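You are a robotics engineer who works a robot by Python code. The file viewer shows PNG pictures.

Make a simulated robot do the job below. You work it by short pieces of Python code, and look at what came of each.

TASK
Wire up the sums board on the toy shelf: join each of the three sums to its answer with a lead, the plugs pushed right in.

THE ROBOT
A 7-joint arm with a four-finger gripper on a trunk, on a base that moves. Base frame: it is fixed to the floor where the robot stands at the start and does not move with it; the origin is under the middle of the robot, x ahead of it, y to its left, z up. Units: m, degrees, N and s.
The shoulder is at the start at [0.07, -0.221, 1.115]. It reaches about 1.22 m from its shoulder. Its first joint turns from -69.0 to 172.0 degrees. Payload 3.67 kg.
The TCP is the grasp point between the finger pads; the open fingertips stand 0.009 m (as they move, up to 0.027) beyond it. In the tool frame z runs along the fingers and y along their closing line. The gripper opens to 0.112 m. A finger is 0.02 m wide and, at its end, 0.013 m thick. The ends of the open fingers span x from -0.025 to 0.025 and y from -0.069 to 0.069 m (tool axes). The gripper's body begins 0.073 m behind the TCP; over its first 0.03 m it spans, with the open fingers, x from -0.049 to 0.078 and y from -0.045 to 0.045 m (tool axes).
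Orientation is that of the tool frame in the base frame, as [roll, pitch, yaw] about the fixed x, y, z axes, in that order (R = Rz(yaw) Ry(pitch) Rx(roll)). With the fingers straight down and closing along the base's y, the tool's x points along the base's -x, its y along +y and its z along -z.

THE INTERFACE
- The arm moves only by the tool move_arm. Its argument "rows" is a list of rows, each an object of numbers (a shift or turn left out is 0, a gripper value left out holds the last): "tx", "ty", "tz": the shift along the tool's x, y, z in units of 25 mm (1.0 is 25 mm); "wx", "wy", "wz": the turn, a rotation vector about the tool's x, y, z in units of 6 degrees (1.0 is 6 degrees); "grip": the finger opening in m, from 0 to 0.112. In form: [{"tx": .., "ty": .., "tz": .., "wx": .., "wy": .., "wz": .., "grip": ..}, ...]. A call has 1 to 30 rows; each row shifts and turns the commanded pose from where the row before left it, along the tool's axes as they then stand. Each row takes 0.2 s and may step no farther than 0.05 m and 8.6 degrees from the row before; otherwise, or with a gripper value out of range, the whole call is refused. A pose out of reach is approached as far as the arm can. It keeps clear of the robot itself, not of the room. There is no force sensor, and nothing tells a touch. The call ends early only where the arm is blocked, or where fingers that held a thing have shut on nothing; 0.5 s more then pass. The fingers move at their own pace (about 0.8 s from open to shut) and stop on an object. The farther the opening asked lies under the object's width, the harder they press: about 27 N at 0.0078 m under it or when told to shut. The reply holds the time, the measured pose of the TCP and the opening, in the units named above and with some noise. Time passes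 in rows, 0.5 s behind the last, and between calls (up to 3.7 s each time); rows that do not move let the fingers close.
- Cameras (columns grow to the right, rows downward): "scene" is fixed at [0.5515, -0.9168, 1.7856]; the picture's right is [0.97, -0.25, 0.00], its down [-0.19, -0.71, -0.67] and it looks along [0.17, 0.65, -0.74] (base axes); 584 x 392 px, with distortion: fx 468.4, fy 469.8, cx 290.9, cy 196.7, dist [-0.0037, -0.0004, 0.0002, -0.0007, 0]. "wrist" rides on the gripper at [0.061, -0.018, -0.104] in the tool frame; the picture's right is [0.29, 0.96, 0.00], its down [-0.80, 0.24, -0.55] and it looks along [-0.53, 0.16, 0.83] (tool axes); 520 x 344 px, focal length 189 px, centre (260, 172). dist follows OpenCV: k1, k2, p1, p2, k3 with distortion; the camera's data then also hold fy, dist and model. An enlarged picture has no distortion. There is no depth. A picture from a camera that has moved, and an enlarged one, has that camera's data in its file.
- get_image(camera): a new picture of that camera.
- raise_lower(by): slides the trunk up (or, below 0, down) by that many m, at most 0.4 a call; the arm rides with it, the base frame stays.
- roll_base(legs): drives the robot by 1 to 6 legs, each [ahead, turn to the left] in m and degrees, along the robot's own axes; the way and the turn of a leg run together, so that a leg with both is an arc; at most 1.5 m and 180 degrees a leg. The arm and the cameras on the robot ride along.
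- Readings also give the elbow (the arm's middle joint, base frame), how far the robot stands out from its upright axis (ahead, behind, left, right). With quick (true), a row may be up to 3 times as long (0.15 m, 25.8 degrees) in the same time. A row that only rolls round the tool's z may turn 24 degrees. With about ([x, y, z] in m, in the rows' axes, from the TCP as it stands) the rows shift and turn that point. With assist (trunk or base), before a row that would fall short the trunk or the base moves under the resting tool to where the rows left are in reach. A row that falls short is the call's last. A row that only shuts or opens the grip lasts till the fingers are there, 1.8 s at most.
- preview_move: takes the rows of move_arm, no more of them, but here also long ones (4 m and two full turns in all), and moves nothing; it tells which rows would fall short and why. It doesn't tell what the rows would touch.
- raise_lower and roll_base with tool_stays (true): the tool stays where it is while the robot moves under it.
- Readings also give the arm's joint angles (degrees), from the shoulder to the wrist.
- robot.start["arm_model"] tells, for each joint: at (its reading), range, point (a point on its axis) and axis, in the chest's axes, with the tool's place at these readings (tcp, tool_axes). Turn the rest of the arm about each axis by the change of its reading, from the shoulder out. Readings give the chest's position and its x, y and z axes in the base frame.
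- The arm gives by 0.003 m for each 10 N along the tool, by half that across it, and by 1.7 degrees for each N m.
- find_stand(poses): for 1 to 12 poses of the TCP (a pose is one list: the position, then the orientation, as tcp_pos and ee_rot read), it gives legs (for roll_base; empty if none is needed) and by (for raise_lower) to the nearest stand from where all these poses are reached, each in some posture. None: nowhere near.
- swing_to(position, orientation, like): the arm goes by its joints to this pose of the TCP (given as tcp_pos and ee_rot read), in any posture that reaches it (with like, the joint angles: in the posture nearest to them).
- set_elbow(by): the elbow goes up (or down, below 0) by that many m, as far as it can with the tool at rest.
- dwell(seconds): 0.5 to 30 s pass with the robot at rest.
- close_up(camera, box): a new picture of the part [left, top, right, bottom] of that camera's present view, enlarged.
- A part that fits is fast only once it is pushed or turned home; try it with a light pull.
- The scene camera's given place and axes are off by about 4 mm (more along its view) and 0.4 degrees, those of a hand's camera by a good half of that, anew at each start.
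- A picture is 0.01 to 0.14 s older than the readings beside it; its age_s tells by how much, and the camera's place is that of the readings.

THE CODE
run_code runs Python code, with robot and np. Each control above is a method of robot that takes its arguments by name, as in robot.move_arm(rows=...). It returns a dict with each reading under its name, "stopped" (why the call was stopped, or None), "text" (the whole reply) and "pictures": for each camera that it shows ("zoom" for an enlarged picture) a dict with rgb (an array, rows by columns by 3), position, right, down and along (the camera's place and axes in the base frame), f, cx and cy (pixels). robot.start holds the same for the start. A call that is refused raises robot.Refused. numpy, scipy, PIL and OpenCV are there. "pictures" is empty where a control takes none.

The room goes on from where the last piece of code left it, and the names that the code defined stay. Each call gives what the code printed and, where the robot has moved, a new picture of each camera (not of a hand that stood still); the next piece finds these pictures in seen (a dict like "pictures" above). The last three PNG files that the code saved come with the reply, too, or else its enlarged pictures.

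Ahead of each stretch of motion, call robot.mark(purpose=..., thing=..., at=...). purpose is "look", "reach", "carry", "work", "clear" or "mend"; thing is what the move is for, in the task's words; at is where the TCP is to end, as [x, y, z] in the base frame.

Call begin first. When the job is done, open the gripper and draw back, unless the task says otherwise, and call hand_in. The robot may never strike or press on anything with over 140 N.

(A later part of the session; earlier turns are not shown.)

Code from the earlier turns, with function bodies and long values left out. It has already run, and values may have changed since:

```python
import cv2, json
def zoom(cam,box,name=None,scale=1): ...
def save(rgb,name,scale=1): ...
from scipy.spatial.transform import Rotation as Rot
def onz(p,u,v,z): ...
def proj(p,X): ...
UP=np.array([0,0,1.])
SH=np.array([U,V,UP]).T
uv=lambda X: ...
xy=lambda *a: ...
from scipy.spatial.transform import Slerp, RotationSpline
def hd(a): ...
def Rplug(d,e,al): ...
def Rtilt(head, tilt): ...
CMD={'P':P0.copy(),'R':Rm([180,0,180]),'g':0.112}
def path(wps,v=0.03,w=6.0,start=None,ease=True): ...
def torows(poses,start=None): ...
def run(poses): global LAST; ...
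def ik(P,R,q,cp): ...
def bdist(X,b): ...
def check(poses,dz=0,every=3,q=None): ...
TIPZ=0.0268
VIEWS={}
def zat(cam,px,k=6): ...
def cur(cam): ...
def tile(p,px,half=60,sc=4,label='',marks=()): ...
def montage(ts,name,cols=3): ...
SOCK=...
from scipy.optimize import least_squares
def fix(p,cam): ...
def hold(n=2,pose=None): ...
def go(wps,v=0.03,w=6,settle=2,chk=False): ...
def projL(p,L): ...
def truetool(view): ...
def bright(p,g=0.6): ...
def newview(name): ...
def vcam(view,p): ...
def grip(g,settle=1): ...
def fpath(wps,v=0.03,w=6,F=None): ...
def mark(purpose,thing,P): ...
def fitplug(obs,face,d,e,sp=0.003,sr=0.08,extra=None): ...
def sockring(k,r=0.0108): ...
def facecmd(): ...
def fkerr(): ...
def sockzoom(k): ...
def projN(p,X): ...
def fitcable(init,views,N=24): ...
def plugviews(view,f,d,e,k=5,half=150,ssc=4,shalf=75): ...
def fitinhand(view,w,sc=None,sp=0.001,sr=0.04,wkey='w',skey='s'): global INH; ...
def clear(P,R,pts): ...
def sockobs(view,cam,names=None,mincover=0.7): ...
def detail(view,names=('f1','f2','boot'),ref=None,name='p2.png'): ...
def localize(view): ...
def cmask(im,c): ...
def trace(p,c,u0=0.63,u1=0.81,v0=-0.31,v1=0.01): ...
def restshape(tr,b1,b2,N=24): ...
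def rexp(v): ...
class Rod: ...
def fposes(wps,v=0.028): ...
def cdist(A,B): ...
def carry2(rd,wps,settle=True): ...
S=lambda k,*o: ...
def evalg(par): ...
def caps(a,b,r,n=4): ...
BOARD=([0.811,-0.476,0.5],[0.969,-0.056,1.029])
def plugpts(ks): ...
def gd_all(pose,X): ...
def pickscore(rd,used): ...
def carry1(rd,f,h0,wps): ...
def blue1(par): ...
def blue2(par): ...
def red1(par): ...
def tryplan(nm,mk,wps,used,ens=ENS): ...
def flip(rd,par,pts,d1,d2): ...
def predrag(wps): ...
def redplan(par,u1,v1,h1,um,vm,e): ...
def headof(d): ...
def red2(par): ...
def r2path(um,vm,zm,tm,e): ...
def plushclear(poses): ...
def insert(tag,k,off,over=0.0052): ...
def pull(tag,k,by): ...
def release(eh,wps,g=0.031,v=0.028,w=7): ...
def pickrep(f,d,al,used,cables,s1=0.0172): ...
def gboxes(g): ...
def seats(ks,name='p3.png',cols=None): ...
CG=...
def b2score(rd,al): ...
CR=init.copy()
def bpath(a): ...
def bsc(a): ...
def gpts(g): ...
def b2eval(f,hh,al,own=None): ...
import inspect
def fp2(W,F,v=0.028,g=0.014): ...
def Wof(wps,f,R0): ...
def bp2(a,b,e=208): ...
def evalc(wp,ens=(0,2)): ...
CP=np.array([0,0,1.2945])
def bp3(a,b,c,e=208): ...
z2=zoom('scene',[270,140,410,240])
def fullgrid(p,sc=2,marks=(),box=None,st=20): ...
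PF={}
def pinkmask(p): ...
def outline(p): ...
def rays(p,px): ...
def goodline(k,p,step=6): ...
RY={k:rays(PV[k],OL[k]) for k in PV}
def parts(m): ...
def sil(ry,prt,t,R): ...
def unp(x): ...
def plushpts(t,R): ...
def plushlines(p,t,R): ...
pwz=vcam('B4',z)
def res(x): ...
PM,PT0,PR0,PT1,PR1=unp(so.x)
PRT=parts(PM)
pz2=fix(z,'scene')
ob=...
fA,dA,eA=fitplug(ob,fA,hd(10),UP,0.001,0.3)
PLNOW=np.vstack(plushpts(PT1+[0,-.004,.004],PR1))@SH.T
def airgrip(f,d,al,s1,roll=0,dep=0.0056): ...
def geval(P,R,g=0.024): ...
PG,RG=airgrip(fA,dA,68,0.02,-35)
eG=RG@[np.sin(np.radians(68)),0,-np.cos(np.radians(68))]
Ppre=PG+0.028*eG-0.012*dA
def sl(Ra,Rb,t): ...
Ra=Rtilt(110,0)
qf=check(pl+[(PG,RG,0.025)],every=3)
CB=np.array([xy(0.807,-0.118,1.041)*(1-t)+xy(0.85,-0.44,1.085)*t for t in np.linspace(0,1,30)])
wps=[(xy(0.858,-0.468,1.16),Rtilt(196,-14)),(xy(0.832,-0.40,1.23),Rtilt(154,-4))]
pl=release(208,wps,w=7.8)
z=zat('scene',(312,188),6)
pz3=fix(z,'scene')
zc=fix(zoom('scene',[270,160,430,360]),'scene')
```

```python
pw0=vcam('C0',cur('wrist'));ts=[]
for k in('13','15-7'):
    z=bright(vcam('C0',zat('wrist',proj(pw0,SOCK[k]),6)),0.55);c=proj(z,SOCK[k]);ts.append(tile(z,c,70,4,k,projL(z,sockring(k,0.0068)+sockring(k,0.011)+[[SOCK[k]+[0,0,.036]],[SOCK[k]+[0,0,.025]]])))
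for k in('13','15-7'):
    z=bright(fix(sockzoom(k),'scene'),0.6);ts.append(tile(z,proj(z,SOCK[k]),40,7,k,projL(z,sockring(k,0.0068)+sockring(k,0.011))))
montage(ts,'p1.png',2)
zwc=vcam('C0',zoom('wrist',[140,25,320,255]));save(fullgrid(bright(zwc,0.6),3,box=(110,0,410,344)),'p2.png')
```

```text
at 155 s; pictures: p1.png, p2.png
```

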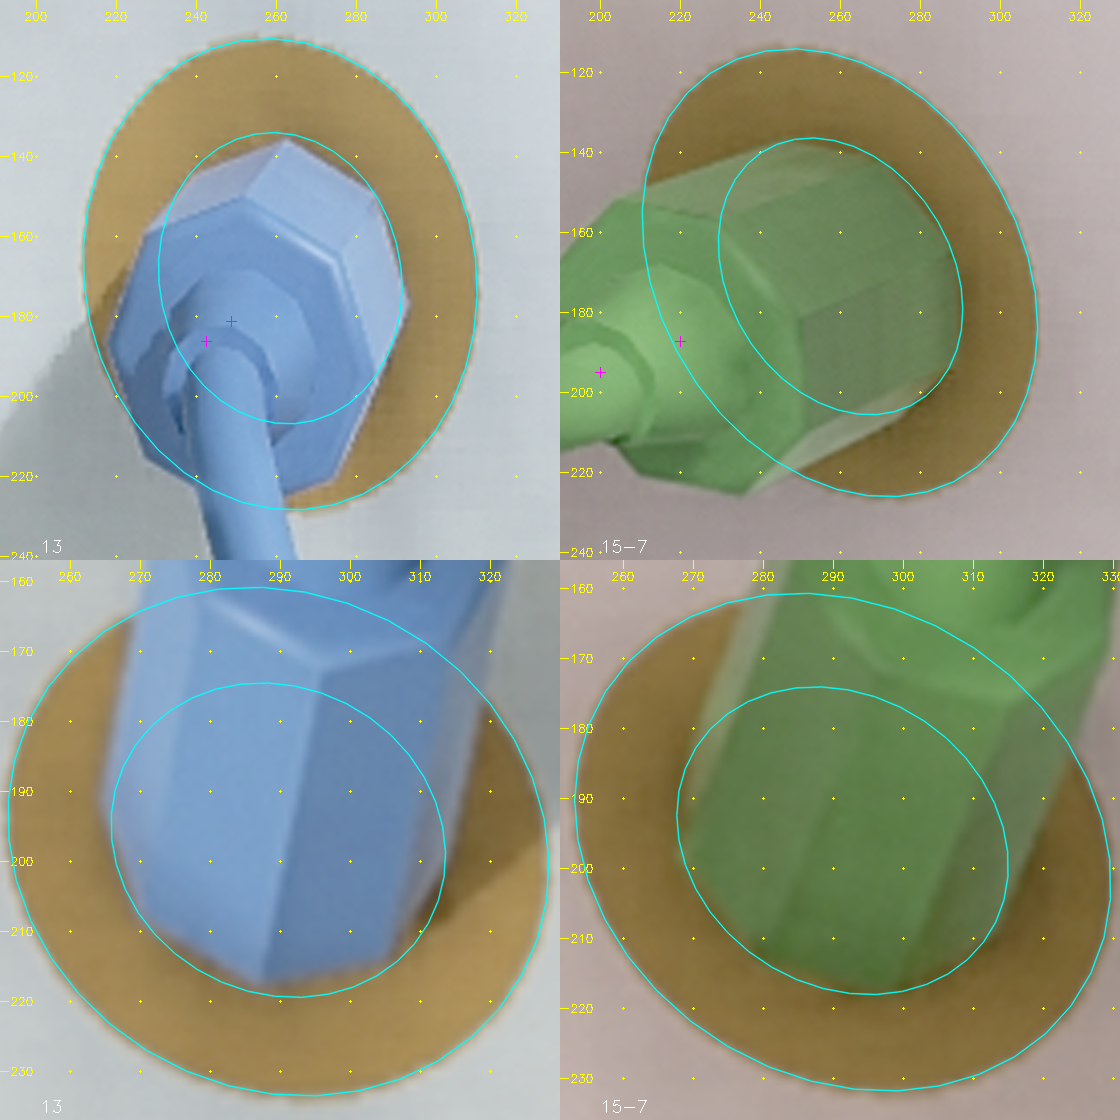

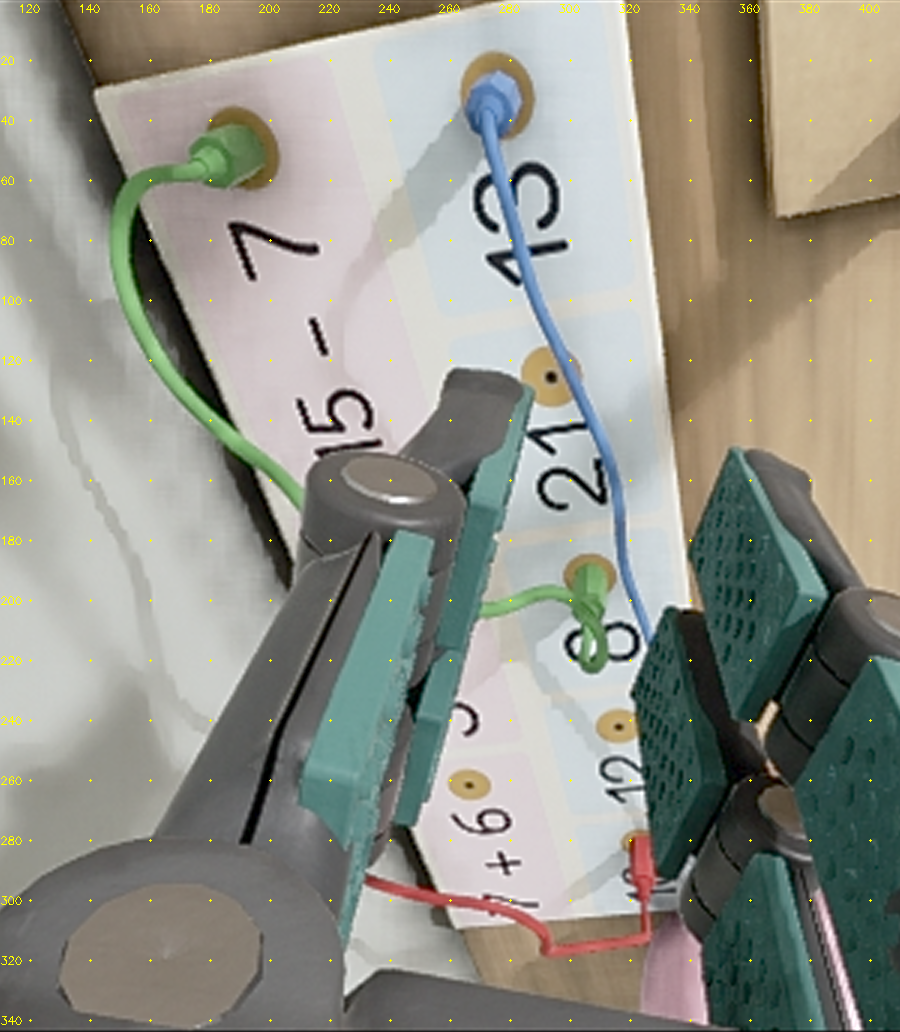

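```python
ZBs=SOCK['13'][2]
Ld=onz(zwc,236,85,ZBs)-(SOCK['13']+[0,0,0.036]);Ld/=np.linalg.norm(Ld);print('light',uv(Ld))
rt=np.cross(Ld,UP);rt/=np.linalg.norm(rt);LC=dict(position=xy(.85,-.3,1.03)-50*Ld,right=rt,down=np.cross(Ld,rt),along=Ld,f=50000.,cx=0,cy=0)
sh=[onz(zwc,*p,ZBs) for p in[(228,96),(225,108),(228,122),(234,135),(243,148)]]+[onz(zc,*p,ZBs) for p in[(368,255),(348,235),(332,210)]]+[onz(pz2,*p,ZBs) for p in[(385,222),(405,265),(420,288),(437,330)]]
b1=SOCK['13']+[0,0,0.036];b2=fA-0.036*dA
CB=fitcable([b1,xy(.85,-.43,1.082),xy(.833,-.29,1.065),b2],[(zc,[(311,320),(307,300),(299,277),(287,254),(275,232),(271,210),(269,193),(246,142),(238,122),(235,100),(227,80)]),(zwc,[(277,60),(284,85),(292,107),(303,132),(313,152),(317,175),(320,195),(326,212)]),(LC,[proj(LC,x) for x in sh])]);print(uv(CB).round(3)[::2].tolist())
for roll in(-25,-35,-45,-55):
    for al,s1 in((69,0.0195),(66,0.0215)):
        P,R=airgrip(fA,dA,al,s1,roll);q,pts,e=ik(P,R,qf,CP);print(roll,al,*geval(P,R),'blue',gd_all((P,R,0.024),CB[:-3]).min().round(3),clear(P,R,pts))
```

```text
light [ 0.6886  0.511  -0.5144]
len 0.35874929285221535 cost 14.506912568579459
[[0.852, -0.455, 1.065], [0.848, -0.435, 1.083], [0.844, -0.405, 1.08], [0.836, -0.374, 1.08], [0.831, -0.344, 1.077], [0.833, -0.313, 1.073], [0.829, -0.283, 1.068], [0.822, -0.253, 1.063], [0.816, -0.222, 1.059], [0.816, -0.191, 1.057], [0.811, -0.16, 1.055], [0.81, -0.13, 1.051]]
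-25 69 {'board': 0.006, 'plugs': 0.004, 'green': -0.007, 'red': 0.02, 'plush': 0.008} [ 0.806 -0.339  1.111] blue -0.006 {'post': 0.044, 'abacus': 0.054, 'wall': 0.124}
-25 66 {'board': 0.009, 'plugs': 0.01, 'green': -0.006, 'red': 0.02, 'plush': 0.008} [ 0.8   -0.337  1.122] blue -0.009 {'post': 0.046, 'abacus': 0.057, 'wall': 0.13}
-35 69 {'board': 0.006, 'plugs': 0.01, 'green': 0.01, 'red': 0.021, 'plush': 0.007} [ 0.79  -0.341  1.101] blue -0.004 {'post': 0.036, 'abacus': 0.047, 'wall': 0.14}
-35 66 {'board': 0.009, 'plugs': 0.012, 'green': 0.013, 'red': 0.021, 'plush': 0.007} [ 0.783 -0.34   1.111] blue -0.009 {'post': 0.039, 'abacus': 0.05, 'wall': 0.146}
-45 69 {'board': 0.006, 'plugs': 0.016, 'green': 0.02, 'red': 0.023, 'plush': 0.007} [ 0.776 -0.343  1.09 ] blue -0.003 {'post': 0.029, 'abacus': 0.039, 'wall': 0.151}
-45 66 {'board': 0.01, 'plugs': 0.016, 'green': 0.026, 'red': 0.023, 'plush': 0.006} [ 0.767 -0.341  1.098] blue -0.005 {'post': 0.031, 'abacus': 0.042, 'wall': 0.155}
-55 69 {'board': 0.005, 'plugs': 0.019, 'green': 0.03, 'red': 0.026, 'plush': 0.003} [ 0.763 -0.343  1.076] blue 0.0 {'post': 0.022, 'abacus': 0.032, 'wall': 0.158}
-55 66 {'board': 0.009, 'plugs': 0.019, 'green': 0.037, 'red': 0.026, 'plush': 0.002} [ 0.754 -0.342  1.083] blue 0.0 {'post': 0.024, 'abacus': 0.034, 'wall': 0.162}
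at 155 s; pictures: none, as the robot has not moved
```

```python
fA2=onz(pz3,272,145.5,1.047);dA2=hd(11)*np.cos(.07)+UP*np.sin(.07)
PG,RG=airgrip(fA2,dA2,68,0.02,-40);Ppre,Rpre=airgrip(fA2,dA2,66,0.021,-34,dep=-0.021)
Ra=Rtilt(112,0)
wps=[(xy(0.805,-0.305,1.238),Ra,0.028),(xy(0.778,-0.195,1.195),sl(Ra,Rpre,0.55),0.026),(Ppre,Rpre,0.025)]
pl=path(wps,0.028,7.8);qf=check(pl+[(PG,RG,0.025)],every=2)
for nm,X in(('green',CG),('red',CR),('blue',CB),('plush',PLNOW)): print(nm,[int(1000*gd_all(p,X).min()) for p in pl+[(PG,RG,0.025)]])
print(geval(PG,RG),((CB-PG)@RG)[10:].round(3).tolist())
```

```text
0 [ 0.829 -0.391  1.232] [147.  12. -25.  90.  10. -54. -82.] el [ 0.43 -0.27  1.7 ] {'post': 0.056, 'abacus': 0.056, 'wall': 0.107} 
2 [ 0.819 -0.355  1.237] [146.   5. -27.  93.  15. -54. -69.] el [ 0.43 -0.21  1.71] {'post': 0.036, 'abacus': 0.042, 'wall': 0.116} 
4 [ 0.809 -0.321  1.238] [145.  -1. -29.  96.  21. -55. -55.] el [ 0.43 -0.16  1.71] {'post': 0.038, 'abacus': 0.053, 'wall': 0.123} 
6 [ 0.8   -0.289  1.237] [144.  -3. -29.  95.  26. -61. -44.] el [ 0.43 -0.14  1.7 ] {'post': 0.063, 'abacus': 0.079, 'wall': 0.116} 
8 [ 0.791 -0.257  1.229] [143.  -0. -27.  94.  31. -69. -36.] el [ 0.44 -0.16  1.69] {'post': 0.079, 'abacus': 0.094, 'wall': 0.106} 
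10 [ 0.783 -0.228  1.215] [142.   3. -26.  94.  38. -75. -29.] el [ 0.46 -0.18  1.68] {'post': 0.096, 'abacus': 0.109, 'wall': 0.103} 
12 [ 0.778 -0.2    1.199] [140.   6. -23.  95.  45. -78. -22.] el [ 0.47 -0.21  1.67] {'post': 0.086, 'abacus': 0.096, 'wall': 0.105} 
14 [ 0.777 -0.176  1.177] [138.  10. -21.  97.  53. -79. -16.] el [ 0.49 -0.24  1.65] {'post': 0.064, 'abacus': 0.069, 'wall': 0.114} 
16 [ 0.777 -0.153  1.143] [135.  14. -17.  99.  62. -78. -12.] el [ 0.51 -0.27  1.62] {'post': 0.044, 'abacus': 0.054, 'wall': 0.131} 
18 [ 0.777 -0.132  1.101] [130.  18. -13. 101.  71. -77. -11.] el [ 0.53 -0.3   1.58] {'post': 0.038, 'abacus': 0.045, 'wall': 0.156} 
20 [ 0.789 -0.124  1.066] [125.  22.  -9.  99.  75. -78. -17.] el [ 0.55 -0.32  1.54] {'post': 0.038, 'abacus': 0.049, 'wall': 0.15} 
green [37, 41, 45, 53, 61, 69, 79, 81, 83, 89, 96, 105, 108, 100, 90, 73, 56, 45, 31, 25, 17]
red [140, 137, 135, 128, 119, 111, 108, 105, 104, 104, 104, 105, 99, 89, 78, 66, 54, 44, 38, 35, 21]
blue [118, 122, 128, 130, 132, 134, 132, 129, 124, 119, 113, 106, 99, 92, 81, 68, 55, 45, 31, 21, -6]
plush [287, 270, 255, 239, 225, 212, 198, 183, 168, 153, 138, 124, 110, 96, 81, 65, 48, 32, 16, 9, 4]
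({'board': 0.012, 'plugs': 0.016, 'green': 0.017, 'red': 0.022, 'plush': 0.005}, array([ 0.777, -0.339,  1.115])) [[-0.062, 0.019, -0.184], [-0.06, 0.018, -0.168], [-0.057, 0.016, -0.153], [-0.053, 0.013, -0.138], [-0.049, 0.01, -0.123], [-0.046, 0.007, -0.108], [-0.042, 0.006, -0.093], [-0.04, 0.006, -0.078], [-0.038, 0.008, -0.062], [-0.034, 0.008, -0.047], [-0.029, 0.006, -0.032], [-0.026, 0.007, -0.017], [-0.026, 0.006, -0.002], [-0.029, -0.002, 0.012]]
at 155 s; pictures: none, as the robot has not moved
```

```python
mark('reach','other plug of the blue lead',PG)
run(pl+hold(1,pl[-1]));fkerr()
newview('C1');VIEWS['C1']['sg']=np.array([.002]*3+[.004]*3);sockobs('C1','wrist',None,mincover=0.45);localize('C1')
pw,ps=plugviews('C1',fA2,dA2,eA)
```

```text
stopped: None | uvz [ 0.7741 -0.1272  1.0921] err mm [-2.6  0.4  2.3] rot err [-0.12  0.33 -0.07] gap 0.0246
   q [129.1, 19.7, -11.6, 102.4, 73.6, -77.1, -10.5] elbow [ 0.5346 -0.3151  1.5757] chest [-0.0001, -0.0007, 1.2947]
   fk-cmd mm [-3.   1.4  1.6] [-0.12  0.3   0.02]
C1 18 [261.6 169.3] r 0.0109 cover 0.83 used
   loc [-0.1  0.9  0.3  0.7  0.2 -0.1] res [ 0. -0.]
wrist {'tip': [280.0, 70.1], 'f0': [295.5, 113.8], 'f1': [304.9, 128.8], 'f7': [270.8, 104.9], 'boot': [241.4, 293.7]}
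scene {'tip': [273.7, 145.6], 'f0': [284.1, 160.3], 'f1': [296.4, 161.3], 'f7': [271.5, 166.4], 'boot': [310.8, 245.2]}
at 162 s; pictures: scene, wrist, p1.png
```

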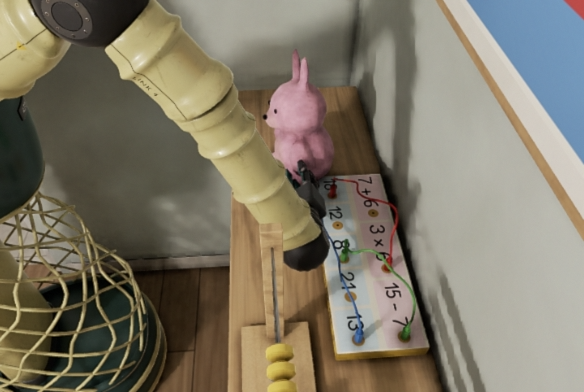

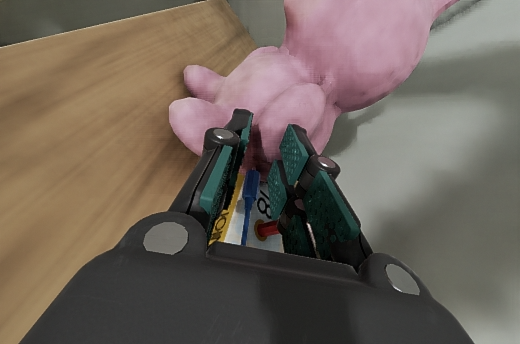

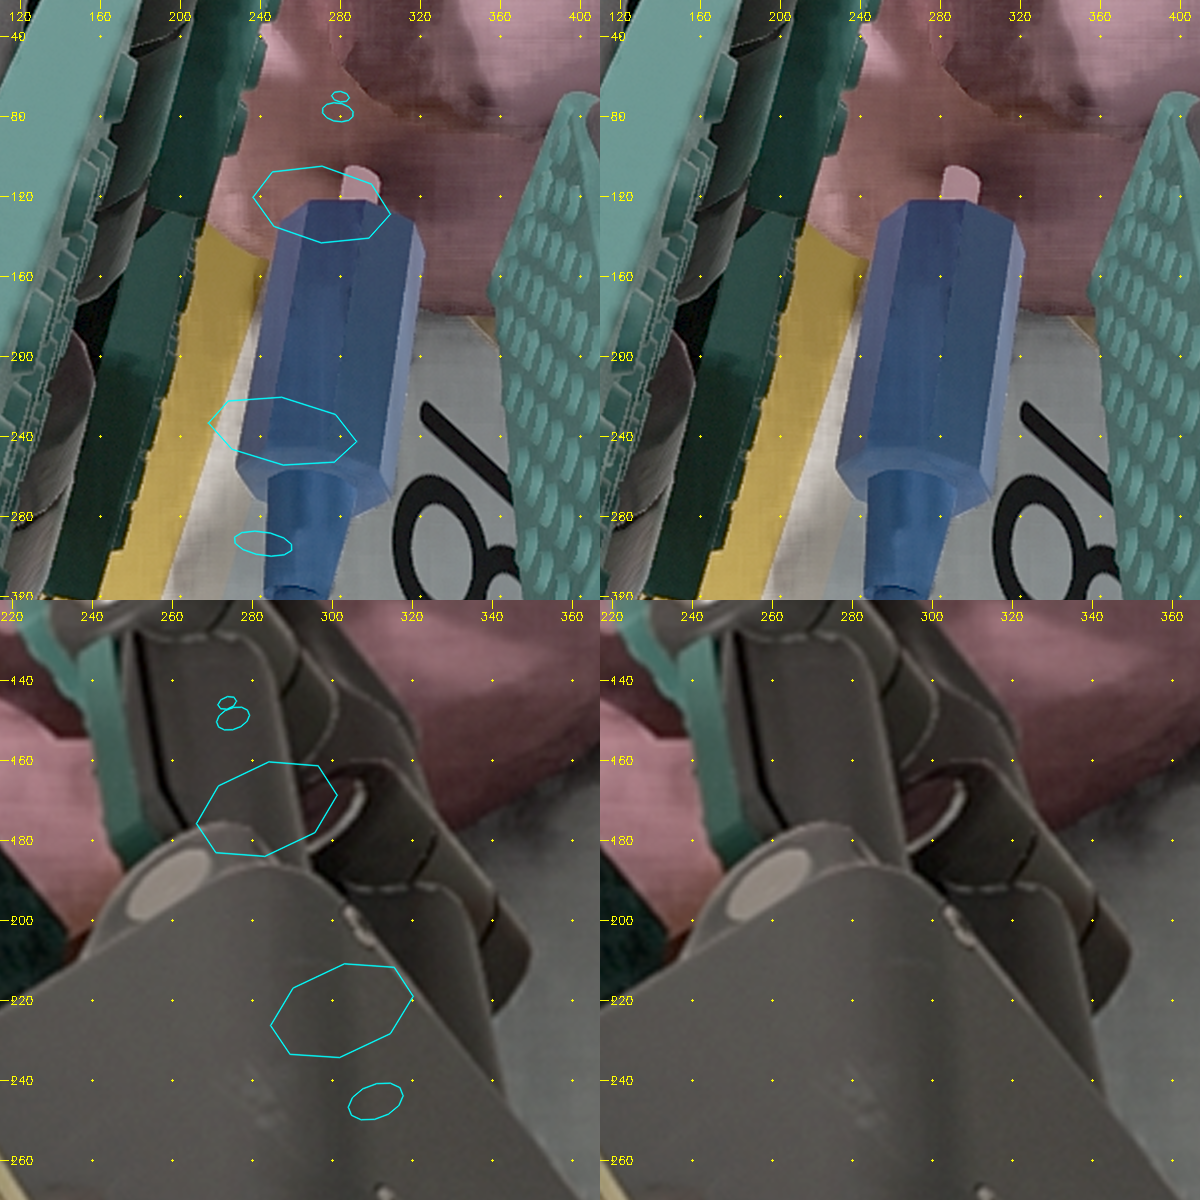

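```python
pw=vcam('C1',VIEWS['C1']['z']['w'])
obw=[(pw,'f0',(316.5,132.5),1.2),(pw,'f7',(292.5,122),1.2),(pw,'f6',(264,121.5),1.2),(pw,'f1',(322.5,149),1.5),(pw,'f5',(251,133),1.5),(pw,'r0',(300,256),2),(pw,'r7',(275,246),2),(pw,'r6',(243,245),2),(pw,'r5',(228,255),1.5),(pw,'r1',(307,271),1.5),(pw,'boot',(261,321),2)]
obs_=[(pz3,'f0',(274.5,135.3),1.2),(pz3,'f1',(287.5,137.5),1.2),(pz3,'f6',(255.5,150),1.2),(pz3,'r0',(293,187.5),1.2),(pz3,'r2',(310,196),1.2),(pz3,'boot',(301,220),1.5)]
for ob in(obw,obw+obs_):
    fC,dC,eC=fitplug(ob,fA2,dA2,eA,0.006,0.2);print(uv(fC),uv(dC),headof(dC),np.degrees(np.arcsin(-dC[2])),uv(eC))
Pt,Rt=truetool('C1');ERR=Pt-CMD['P'];print('true-cmd',uv(ERR)*1000)
pc1=vcam('C1',VIEWS['C1']['full']);OLc=goodline('c',pc1,4)
def fitplush(rys,t,R,feats=(),sg=0.03):
    def un(x): return t+x[:3],Rot.from_rotvec(x[3:]).as_matrix()@R
    def res(x):
        t1,R1=un(x);return np.concatenate([sil(r,PRT,t1,R1)/0.0015 for r in rys]+[(proj(p,xy(t1+R1@PR0.T@(PF[n]-PT0)))-px)/1.5 for p,n,px in feats]+[x/np.array([sg]*3+[0.5]*3)])
    so=least_squares(res,np.zeros(6),loss='soft_l1',x_scale=0.01);so=least_squares(res,so.x,loss='cauchy',x_scale=0.01);t1,R1=un(so.x)
    print('plush at',t1,'shift',t1-PT0,'centre shift',(t1+R1[:,2]*0.1-PT0-PR0[:,2]*0.1),'turn',np.degrees(Rot.from_matrix(R1@PR0.T).as_rotvec()).round(1),'med res',np.median(abs(so.fun)).round(2));return t1,R1
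PT1,PR1=fitplush([rays(pc1,OLc),RY['now']],PT1,PR1);PLNOW=np.vstack(plushpts(PT1,PR1))@SH.T
save(fullgrid(bright(pc1,0.7),3,box=(140,0,480,270),marks=plushlines(pc1,PT1,PR1)),'p1.png')
for roll in(-25,-32,-40,-48):
    for al,s1 in((69,0.0195),(67,0.021)):
        P,R=airgrip(fC,dC,al,s1,roll);q,pts,e=ik(P,R,qf,CP);print(roll,al,*geval(P,R),'blue',gd_all((P,R,0.024),CB[:-3]).min().round(3),clear(P,R,pts))
```

```text
res [-0.   0.1  0.1 -0.4  0.7  0.5 -0.4 -0.6 -0.4  0.5  0.2 -0.  -0.4 -0.2  0.6  0.2  0.6  0.1 -0.3 -0.9 -1.1  0.8] sd [0.001  0.0009 0.0011 0.0154 0.023  0.0164]
[ 0.799  -0.0922  1.0538] [-0.1948  0.9788  0.0639] 11.259067477941429 -3.6623159973421986 [ 0.1439 -0.0917  0.9853]
res [ 0.2 -0.4 -0.  -0.8  0.5  0.4  0.1 -0.8 -0.2  0.7  0.2 -0.3 -0.6 -0.4  0.3  0.1  0.6  0.3  0.1 -1.  -1.   0.9  0.9  0.6 -0.2  0.6 -0.2  0.4  1.3
 -0.8 -0.5  0.7 -0.5  1. ] sd [0.0003 0.0003 0.0003 0.0092 0.0203 0.0092]
[ 0.7987 -0.0928  1.0544] [-0.1887  0.9802  0.0596] 10.89759017336637 -3.419187938302124 [ 0.1228 -0.0924  0.9881]
true-cmd [-1.7766  1.6078  1.1777]
plush at [ 0.7975 -0.0184  1.0069] shift [-0.0099 -0.0977  0.0069] centre shift [-0.0133 -0.0686  0.0031] turn [-17.    1.2  23.5] med res 0.36
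-25 69 {'board': 0.02, 'plugs': 0.013, 'green': -0.005, 'red': 0.019, 'plush': 0.012} [ 0.801 -0.344  1.136] blue -0.0 {'post': 0.041, 'abacus': 0.052, 'wall': 0.129}
-25 67 {'board': 0.02, 'plugs': 0.013, 'green': -0.001, 'red': 0.019, 'plush': 0.012} [ 0.798 -0.343  1.143] blue 0.002 {'post': 0.044, 'abacus': 0.053, 'wall': 0.132}
-32 69 {'board': 0.02, 'plugs': 0.014, 'green': 0.005, 'red': 0.02, 'plush': 0.012} [ 0.79  -0.346  1.13 ] blue -0.0 {'post': 0.036, 'abacus': 0.047, 'wall': 0.14}
-32 67 {'board': 0.02, 'plugs': 0.013, 'green': 0.008, 'red': 0.02, 'plush': 0.012} [ 0.786 -0.345  1.137] blue 0.002 {'post': 0.038, 'abacus': 0.048, 'wall': 0.144}
-40 69 {'board': 0.017, 'plugs': 0.015, 'green': 0.015, 'red': 0.023, 'plush': 0.012} [ 0.778 -0.348  1.121] blue -0.0 {'post': 0.031, 'abacus': 0.042, 'wall': 0.15}
-40 67 {'board': 0.02, 'plugs': 0.015, 'green': 0.018, 'red': 0.022, 'plush': 0.011} [ 0.773 -0.346  1.127] blue 0.002 {'post': 0.032, 'abacus': 0.041, 'wall': 0.152}
-48 69 {'board': 0.015, 'plugs': 0.018, 'green': 0.024, 'red': 0.025, 'plush': 0.012} [ 0.767 -0.349  1.111] blue -0.0 {'post': 0.025, 'abacus': 0.036, 'wall': 0.156}
-48 67 {'board': 0.018, 'plugs': 0.017, 'green': 0.028, 'red': 0.025, 'plush': 0.012} [ 0.761 -0.348  1.116] blue 0.002 {'post': 0.027, 'abacus': 0.035, 'wall': 0.159}
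at 162 s; pictures: p1.png
```

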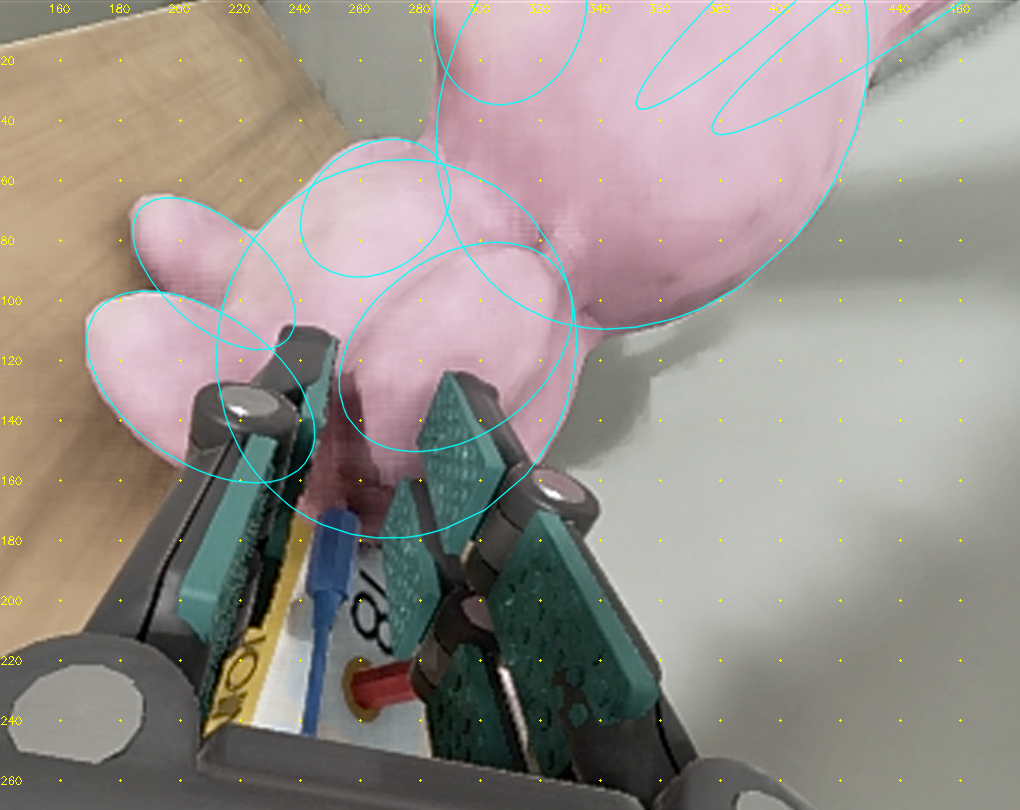

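```python
PG,RG=airgrip(fC,dC,69.5,0.0192,-38,dep=0.0062);print(geval(PG,RG))
mark('reach','other plug of the blue lead',PG)
go([(PG-ERR*0.85,RG)],v=0.008,w=2,settle=1,chk=True);fkerr()
newview('C2');VIEWS['C2']['sg']=np.array([.002]*3+[.003]*3);sockobs('C2','wrist',['18'],mincover=0.45);localize('C2')
Pt,Rt=truetool('C2');print('face in tool',Rt.T@(fC-Pt),'want',RG.T@(fC-PG),Rt.T@dC)
e7=Rot.from_rotvec(dC*np.radians(-45)).apply(eC)
pw,ps=plugviews('C2',fC,dC,e7)
```

```text
({'board': 0.017, 'plugs': 0.014, 'green': 0.012, 'red': 0.022, 'plush': 0.012}, array([ 0.783, -0.347,  1.122]))
0 [ 0.779 -0.129  1.087] [128.  20. -11. 101.  73. -77. -11.] el [ 0.54 -0.31  1.57] {'post': 0.037, 'abacus': 0.044, 'wall': 0.159} 
3 [ 0.791 -0.133  1.072] [125.  22. -10.  98.  73. -79. -14.] el [ 0.55 -0.33  1.54] {'post': 0.031, 'abacus': 0.041, 'wall': 0.146} 
stopped: None | uvz [ 0.7899 -0.1336  1.0738] err mm [-1.2 -0.3  1.6] rot err [-0.07  0.09  0.01] gap 0.0246
   q [125.3, 21.5, -10.1, 98.4, 73.1, -79.7, -14.3] elbow [ 0.5531 -0.3245  1.5443] chest [0.0001, -0.0008, 1.2952]
   fk-cmd mm [-2.7  0.2  0.2] [-0.05  0.03 -0.12]
C2 18 [274.  169.4] r 0.0111 cover 0.83 used
   loc [-0.1  0.6  0.3  0.3  0.1 -0. ] res [ 0. -0.]
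face in tool [-0.012   0.0004  0.0432] want [-0.0125 -0.      0.0426] [ 0.3491 -0.0005  0.9371]
wrist {'tip': [274.9, 67.2], 'f0': [276.7, 96.0], 'f1': [301.0, 110.8], 'f7': [246.3, 96.7], 'boot': [240.9, 298.0]}
scene {'tip': [271.3, 148.0], 'f0': [270.8, 167.5], 'f1': [284.2, 162.4], 'f7': [263.6, 177.0], 'boot': [309.1, 249.0]}
at 163 s; pictures: scene, wrist, p1.png
```

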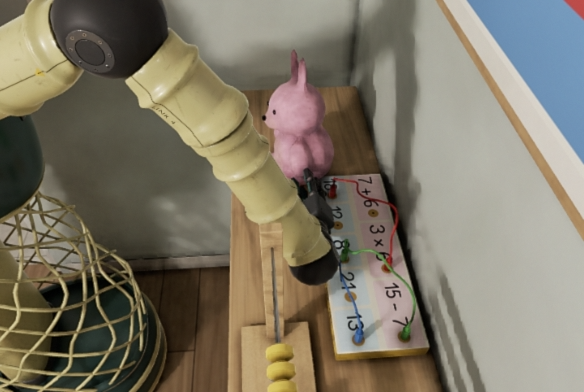

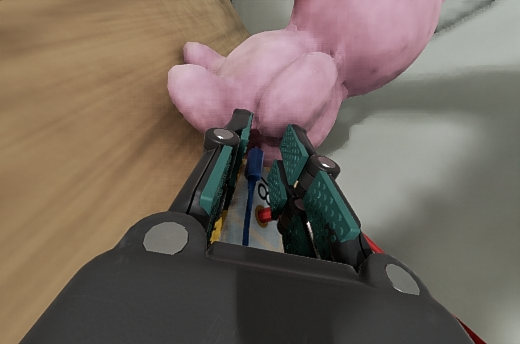

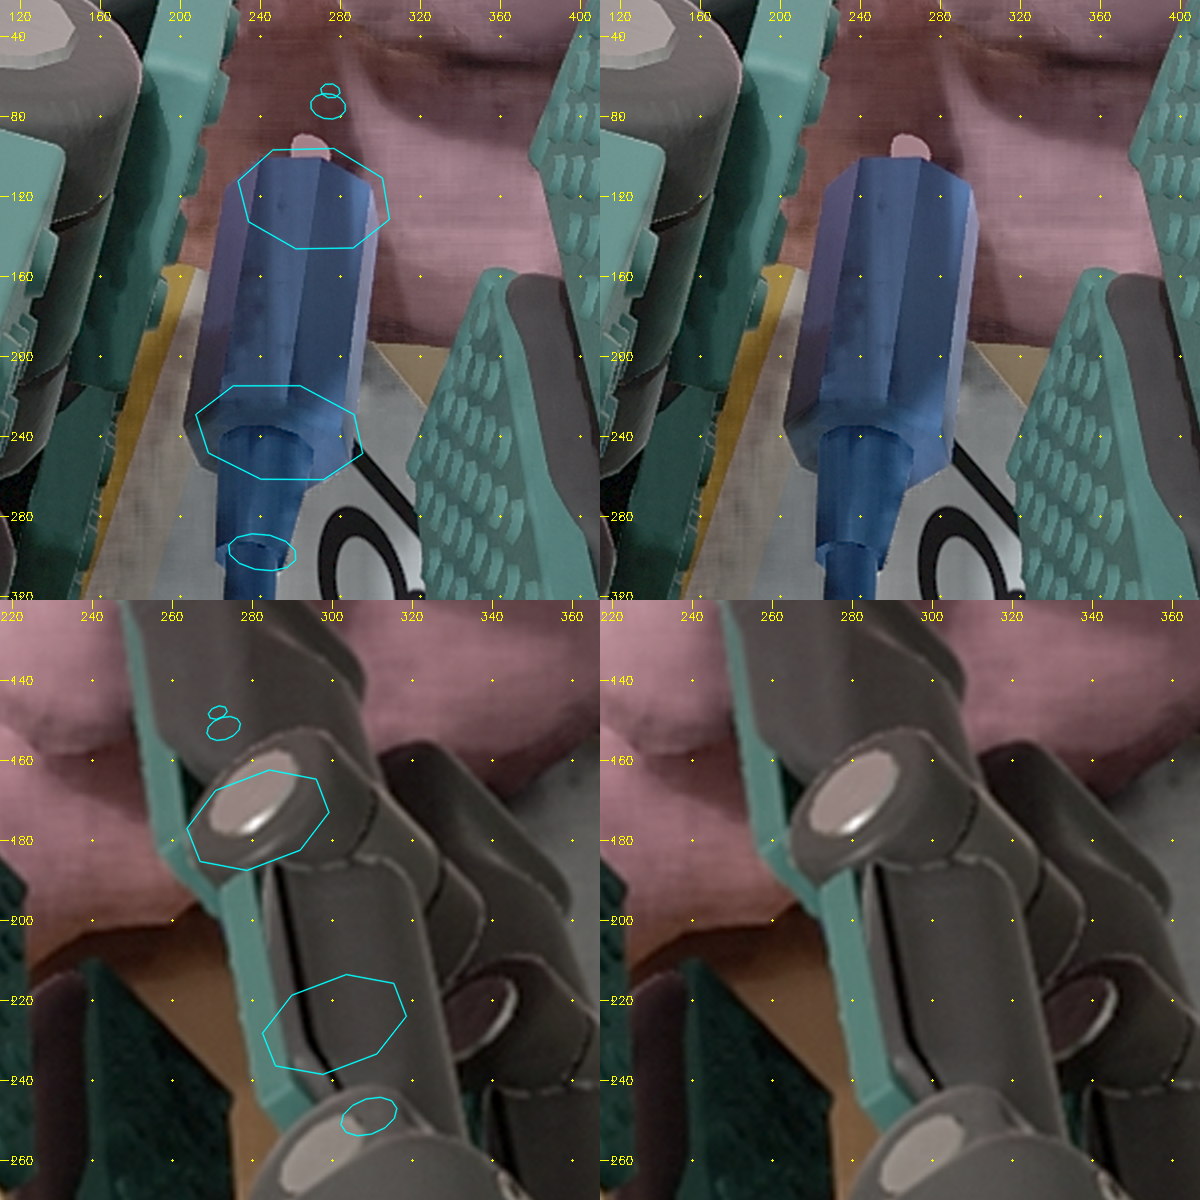

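```python
pw=vcam('C2',VIEWS['C2']['z']['w'])
fC,dC,e7=fitplug([(pw,'f0',(271,100.5),1.2),(pw,'f1',(295.5,115),1.2),(pw,'f7',(240.5,101),1.2),(pw,'f6',(223,116),1.5),(pw,'f2',(299.5,135),1.5),(pw,'r6',(202,237),1.5),(pw,'r2',(284,255),1.5),(pw,'boot',(235.5,302),2)],fC,dC,e7,0.001,0.03)
print(Rt.T@(fC-Pt),Rt.T@dC)
grip(0.005,1);fkerr()
INH=dict(face=Rt.T@(fC-Pt),d=Rt.T@dC,e=Rt.T@e7);INH['face'][1]=0
newview('C3');VIEWS['C3']['sg']=np.array([.002]*3+[.003]*3);sockobs('C3','wrist',['18'],mincover=0.3);localize('C3')
detail('C3',('f0','f1','f2','boot'))
```

```text
res [-0.  -0.  -0.1 -0.   0.   0.1  0.2  0.3 -0.2  0.2 -0.2 -1.3  0.8 -0.5 -0.3  1.4] sd [0.0005 0.0006 0.0004 0.0104 0.0181 0.011 ]
[-0.0127 -0.0004  0.0426] [ 0.3629 -0.005   0.9318]
stopped: None | uvz [ 0.7898 -0.1335  1.074 ] err mm [-1.3 -0.2  1.8] rot err [-0.1   0.08 -0.2 ] gap 0.0138
   q [125.4, 21.5, -10.1, 98.4, 73.1, -79.7, -14.3] elbow [ 0.5516 -0.3258  1.5462] chest [0.0003, -0.0007, 1.2952]
   fk-cmd mm [-2.3  0.2  1.4] [-0.08  0.04 -0.22]
C3 18 [273.  170.8] r 0.0111 cover 0.75 used
   loc [-0.4  0.7 -0.   0.3 -0.1  0. ] res [-0. -0.]
{'f0': [275.5, 43.1], 'f1': [304.6, 60.3], 'f2': [309.0, 84.4], 'boot': [232.9, 286.0]}
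at 164 s; pictures: scene, wrist, p2.png
```

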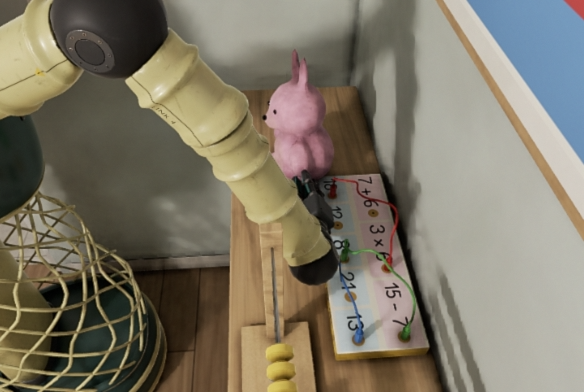

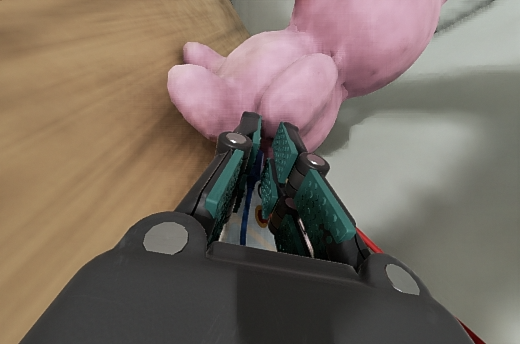

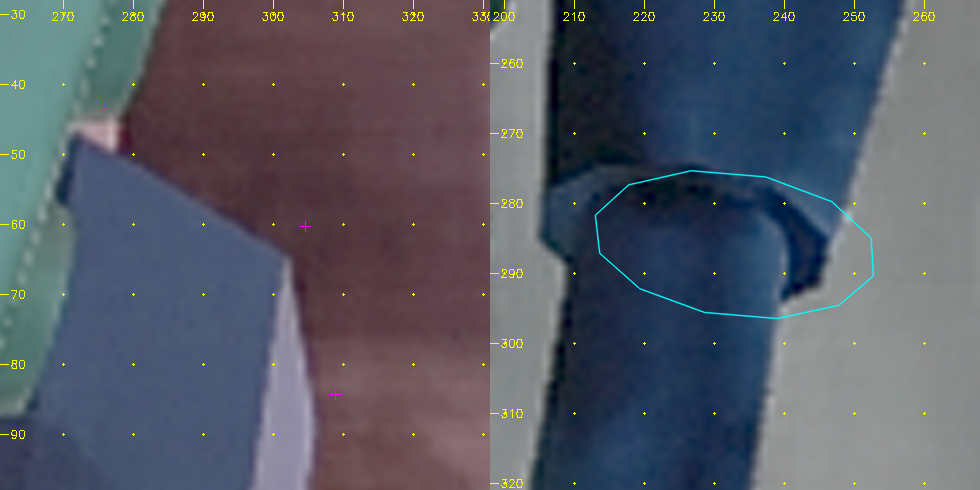

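```python
fitinhand('C3',{'f0':(272.3,46.5),'f1':(302.5,65),'f2':(306,89),'boot':(226,285)},None,0.0006,0.02,wkey='d')
print('corner clearance',INH['d']@(INH['face']-[0.025,0,TIPZ]))
z2f=fix(z2,'scene');pB4=vcam('B4',VIEWS['B4']['full'])
vr=[(z2f,np.array([(538,300),(600,313),(700,325),(720,345),(720,390),(745,428),(800,458),(880,474),(960,494),(1005,525),(1030,590),(1025,660),(1003,730)])/2),(pB4,[(100,160),(78,180),(60,193),(53,208),(60,224),(80,235),(105,243)]),(pwz,[(238,185),(230,220),(225,248),(200,257),(150,263),(100,271),(72,290),(62,315),(72,338)]),(zwc,[(235,294),(255,300),(280,304),(291,315),(305,315),(324,311)])]
CR0=CR.copy();CR=fitcable(CR0,vr);print(uv(CR).round(3)[::2].tolist())
CG0=CG.copy();CG=fitcable(CG0,[(zc,[(283,170),(285,158),(287,172),(298,181),(312,179),(342,181),(360,198),(378,222),(400,245),(415,270),(418,292),(412,315)]),(zwc,[(170,57),(155,62),(150,82),(156,108),(172,133),(192,150),(210,167),(272,203),(290,197),(305,200),(310,215),(306,223),(303,210)])]);print(uv(CG).round(3)[::2].tolist())
montage([fullgrid(z2f,1.2,box=(100,40,584,384),marks=[projN(z2f,CR)],st=50),fullgrid(bright(pB4,0.6),1.2,box=(0,0,484,344),marks=[projN(pB4,CR),projN(pB4,CG)],st=50)],'p1.png',2)
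```

```text
res [ 0.6  0.2 -0.5 -0.5  0.2 -0.1  0.7  0.7] sd [0.0003 0.0001 0.0005 0.0098 0.0118 0.0146]
{'face': array([-0.0136, -0.0001,  0.0429]), 'd': array([0.346 , 0.0095, 0.9382]), 'e': array([ 0.9178, -0.0191, -0.3967])}
corner clearance 0.0017230864095537403
len 0.33981050133051244 cost 16.041199749992995
[[0.849, -0.119, 1.065], [0.848, -0.128, 1.092], [0.855, -0.149, 1.11], [0.874, -0.168, 1.122], [0.882, -0.191, 1.136], [0.881, -0.22, 1.14], [0.88, -0.241, 1.158], [0.905, -0.254, 1.159], [0.933, -0.263, 1.153], [0.94, -0.281, 1.131], [0.933, -0.296, 1.106], [0.931, -0.308, 1.079]]
len 0.33732768525664725 cost 8.008615258648707
[[0.85, -0.287, 1.065], [0.852, -0.296, 1.092], [0.844, -0.309, 1.117], [0.841, -0.334, 1.131], [0.845, -0.357, 1.148], [0.86, -0.369, 1.17], [0.879, -0.386, 1.181], [0.895, -0.408, 1.17], [0.915, -0.422, 1.155], [0.93, -0.438, 1.134], [0.935, -0.452, 1.109], [0.932, -0.455, 1.08]]
at 164 s; pictures: p1.png
```

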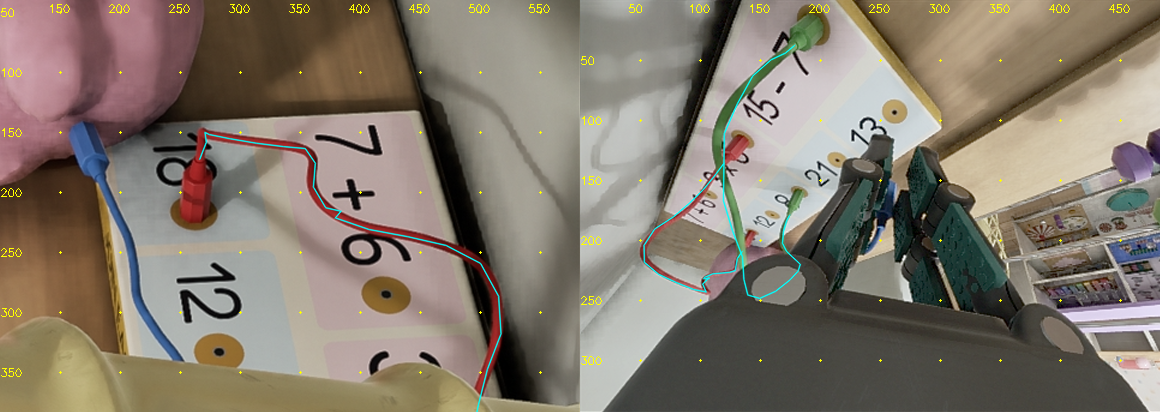

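```python
R0=CMD['R'];f0=facecmd();d0=R0@INH['d'];g0=f0-0.021*d0;ax=np.cross(UP,d0);ax/=np.linalg.norm(ax)
def pitched(ang,back,dz):
    R=Rot.from_rotvec(ax*np.radians(ang)).as_matrix()@R0;return (g0-back*hd(11)+[0,0,dz]+0.021*R@INH['d'],R)
W=[pitched(22,0.016,0.001)];pl=fpath(W,v=0.005,w=4);check(pl,every=2)
for p in pl: print(geval(p[0],p[1],0.0145)[0],uv(p[0]+p[1]@(INH['face']+0.0135*INH['d'])).round(3),p[2])
mark('mend','other plug of the blue lead, out of the plush toy',pl[-1][0])
run(pl+hold(1,pl[-1]));fkerr()
newview('C4');detail('C4',('f0','f1','f2','boot'))
z=zat('wrist',(258,150),2.5);save(fullgrid(bright(z,0.55),2),'p1.png')
PL4=fix(zoom('scene',[235,40,365,200]),'scene');save(fullgrid(PL4,2.2,box=(150,0,420,391),marks=plushlines(PL4,PT1,PR1)),'p3.png')
```

```text
0 [ 0.791 -0.134  1.073] [126.  21. -11.  98.  73. -79. -14.] el [ 0.55 -0.32  1.55] {'post': 0.033, 'abacus': 0.043, 'wall': 0.146} 
2 [ 0.792 -0.137  1.075] [128.  18. -13. 100.  72. -75. -14.] el [ 0.54 -0.29  1.57] {'post': 0.043, 'abacus': 0.05, 'wall': 0.146} 
4 [ 0.792 -0.139  1.077] [130.  14. -15. 101.  72. -70. -14.] el [ 0.53 -0.27  1.59] {'post': 0.051, 'abacus': 0.057, 'wall': 0.147} 
6 [ 0.792 -0.14   1.078] [131.  11. -17. 102.  71. -67. -14.] el [ 0.53 -0.24  1.6 ] {'post': 0.058, 'abacus': 0.065, 'wall': 0.147} 
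{'board': 0.018, 'plugs': 0.017, 'green': 0.009, 'red': 0.023, 'plush': 0.013} [ 0.799 -0.082  1.052] 0.005
{'board': 0.019, 'plugs': 0.016, 'green': 0.01, 'red': 0.023, 'plush': 0.014} [ 0.799 -0.085  1.05 ] 0.005
{'board': 0.018, 'plugs': 0.016, 'green': 0.013, 'red': 0.022, 'plush': 0.014} [ 0.8   -0.088  1.048] 0.005
{'board': 0.018, 'plugs': 0.016, 'green': 0.02, 'red': 0.022, 'plush': 0.014} [ 0.8   -0.091  1.046] 0.005
{'board': 0.017, 'plugs': 0.016, 'green': 0.028, 'red': 0.022, 'plush': 0.014} [ 0.801 -0.094  1.044] 0.005
{'board': 0.017, 'plugs': 0.015, 'green': 0.038, 'red': 0.021, 'plush': 0.014} [ 0.801 -0.097  1.042] 0.005
{'board': 0.017, 'plugs': 0.015, 'green': 0.043, 'red': 0.021, 'plush': 0.014} [ 0.802 -0.098  1.041] 0.005
stopped: None | uvz [ 0.7892 -0.1384  1.0813] err mm [-3.2  1.7  3.7] rot err [ 0.53  0.71 -0.52] gap 0.0138
   q [131.7, 11.6, -16.6, 102.1, 70.4, -67.5, -13.8] elbow [ 0.5246 -0.2456  1.6061] chest [-0.0006, -0.0003, 1.2949]
   fk-cmd mm [-3.9  1.8  2.4] [ 0.39  0.74 -0.42]
{'f0': [273.0, 46.7], 'f1': [301.9, 64.4], 'f2': [306.3, 88.9], 'boot': [227.4, 286.3]}
at 167 s; pictures: scene, wrist, p2.png, p1.png, p3.png
```

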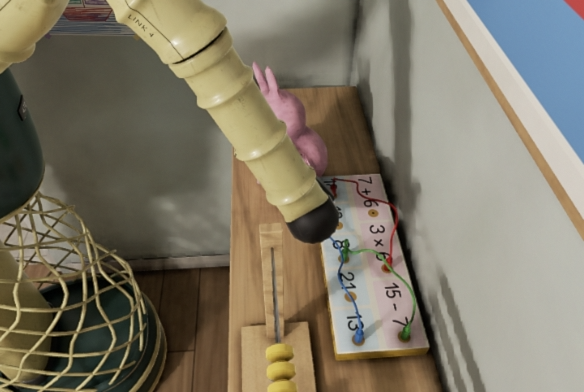

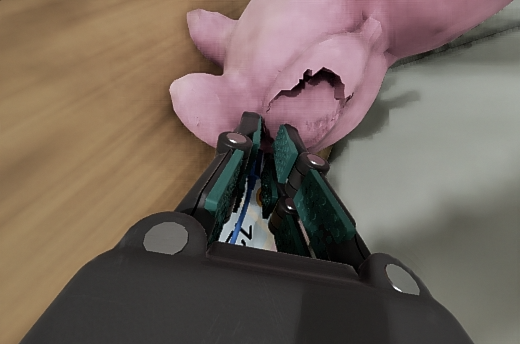

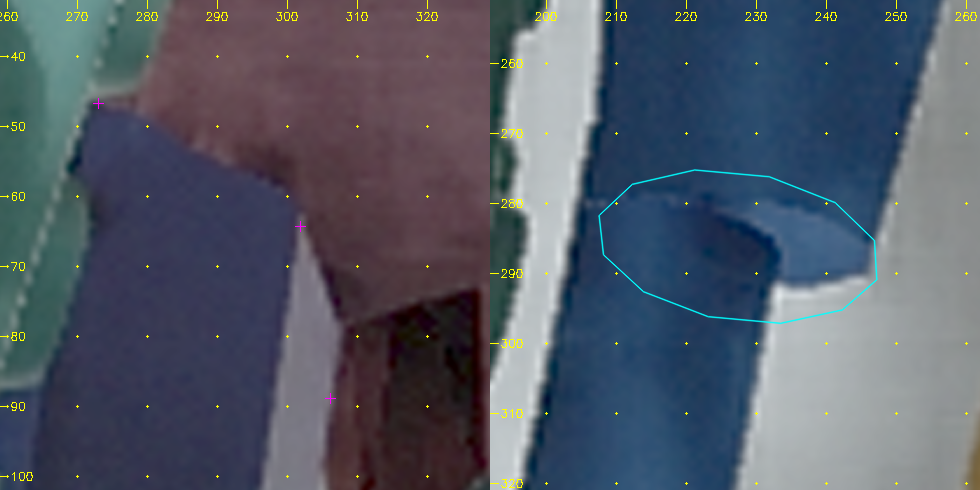

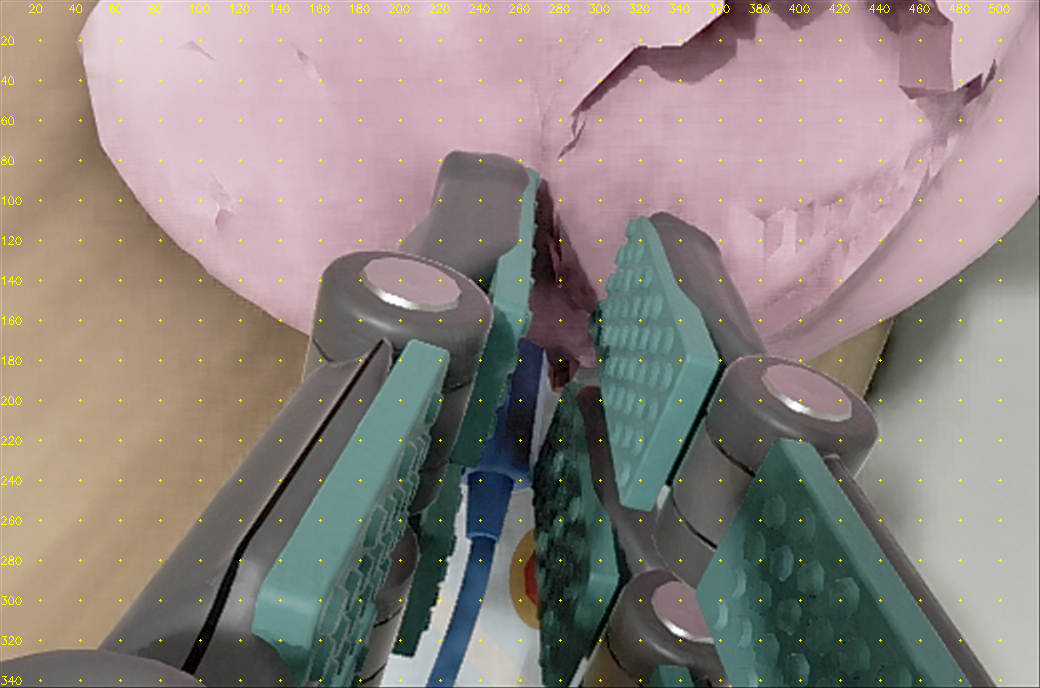

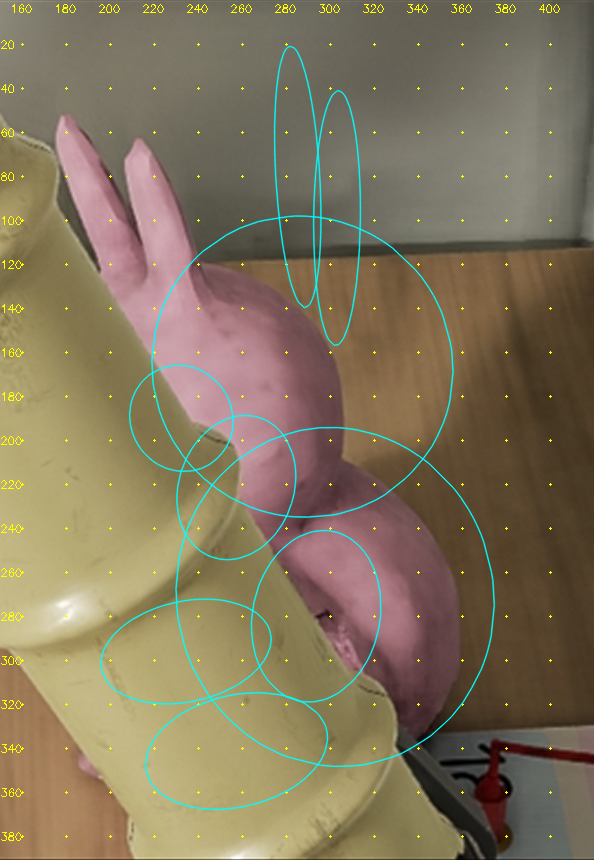

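```python
PL5=fix(zoom('scene',[235,40,365,200]),'scene');newview('C5');pc5=vcam('C5',VIEWS['C5']['full'])
def goodscene(p,step=5):
    c=outline(p)[::step];a=p['rgb'].astype(float);Hh,Ww=a.shape[:2];r,g,b=a[...,0],a[...,1],a[...,2]
    arm=((g>r*0.88)&(b<g*0.78))|((r<75)&(abs(r-g)<9)&(abs(g-b)<9))|(g>r*1.15)|(b>r*1.2)
    bad=cv2.dilate(cv2.morphologyEx(arm.astype(np.uint8),cv2.MORPH_OPEN,np.ones((5,5))),np.ones((13,13)))
    ok=(c[:,0]>2)&(c[:,0]<Ww-3)&(c[:,1]>2)&(c[:,1]<Hh-3);return c[ok&(bad[c[:,1].astype(int),c[:,0].astype(int)]==0)]
o5=goodscene(PL5);ow=goodline('c',pc5,4)
PT2,PR2=fitplush([rays(pc5,ow),rays(PL5,o5)],PT1+[0,-0.01,0.005],Rot.from_rotvec([-.05,-.33,0]).as_matrix()@PR1,[(PL5,'earN',(213,63)),(PL5,'earF',(180,52))])
for nm,X in zip(['body','head','snout','legF','legN','armF','armN','earF','earN'],plushpts(PT2,PR2)): print(nm,X.mean(0).round(3),X[:,2].min().round(3))
save(fullgrid(PL5,2.2,box=(100,0,420,391),marks=plushlines(PL5,PT2,PR2)+[[x] for x in o5[::3]]),'p3.png')
save(fullgrid(bright(pc5,0.7),2.6,box=(120,0,520,270),marks=plushlines(pc5,PT2,PR2)),'p1.png')
```

```text
plush at [ 0.7933 -0.0384  1.0157] shift [-0.014  -0.1176  0.0157] centre shift [-0.0463 -0.094   0.0078] turn [-19.9 -14.1  38.9] med res 0.48
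body [ 0.773 -0.027  1.066] 0.994
head [ 0.731 -0.008  1.161] 1.101
snout [ 0.693 -0.036  1.138] 1.117
legF [ 0.72  -0.022  1.002] 0.978
legN [ 0.757 -0.103  1.035] 1.011
armF [0.718 0.024 1.063] 1.028
armN [ 0.771 -0.089  1.109] 1.076
earF [0.707 0.036 1.216] 1.17
earN [ 0.729 -0.013  1.235] 1.185
at 171 s; pictures: p3.png, p1.png
```

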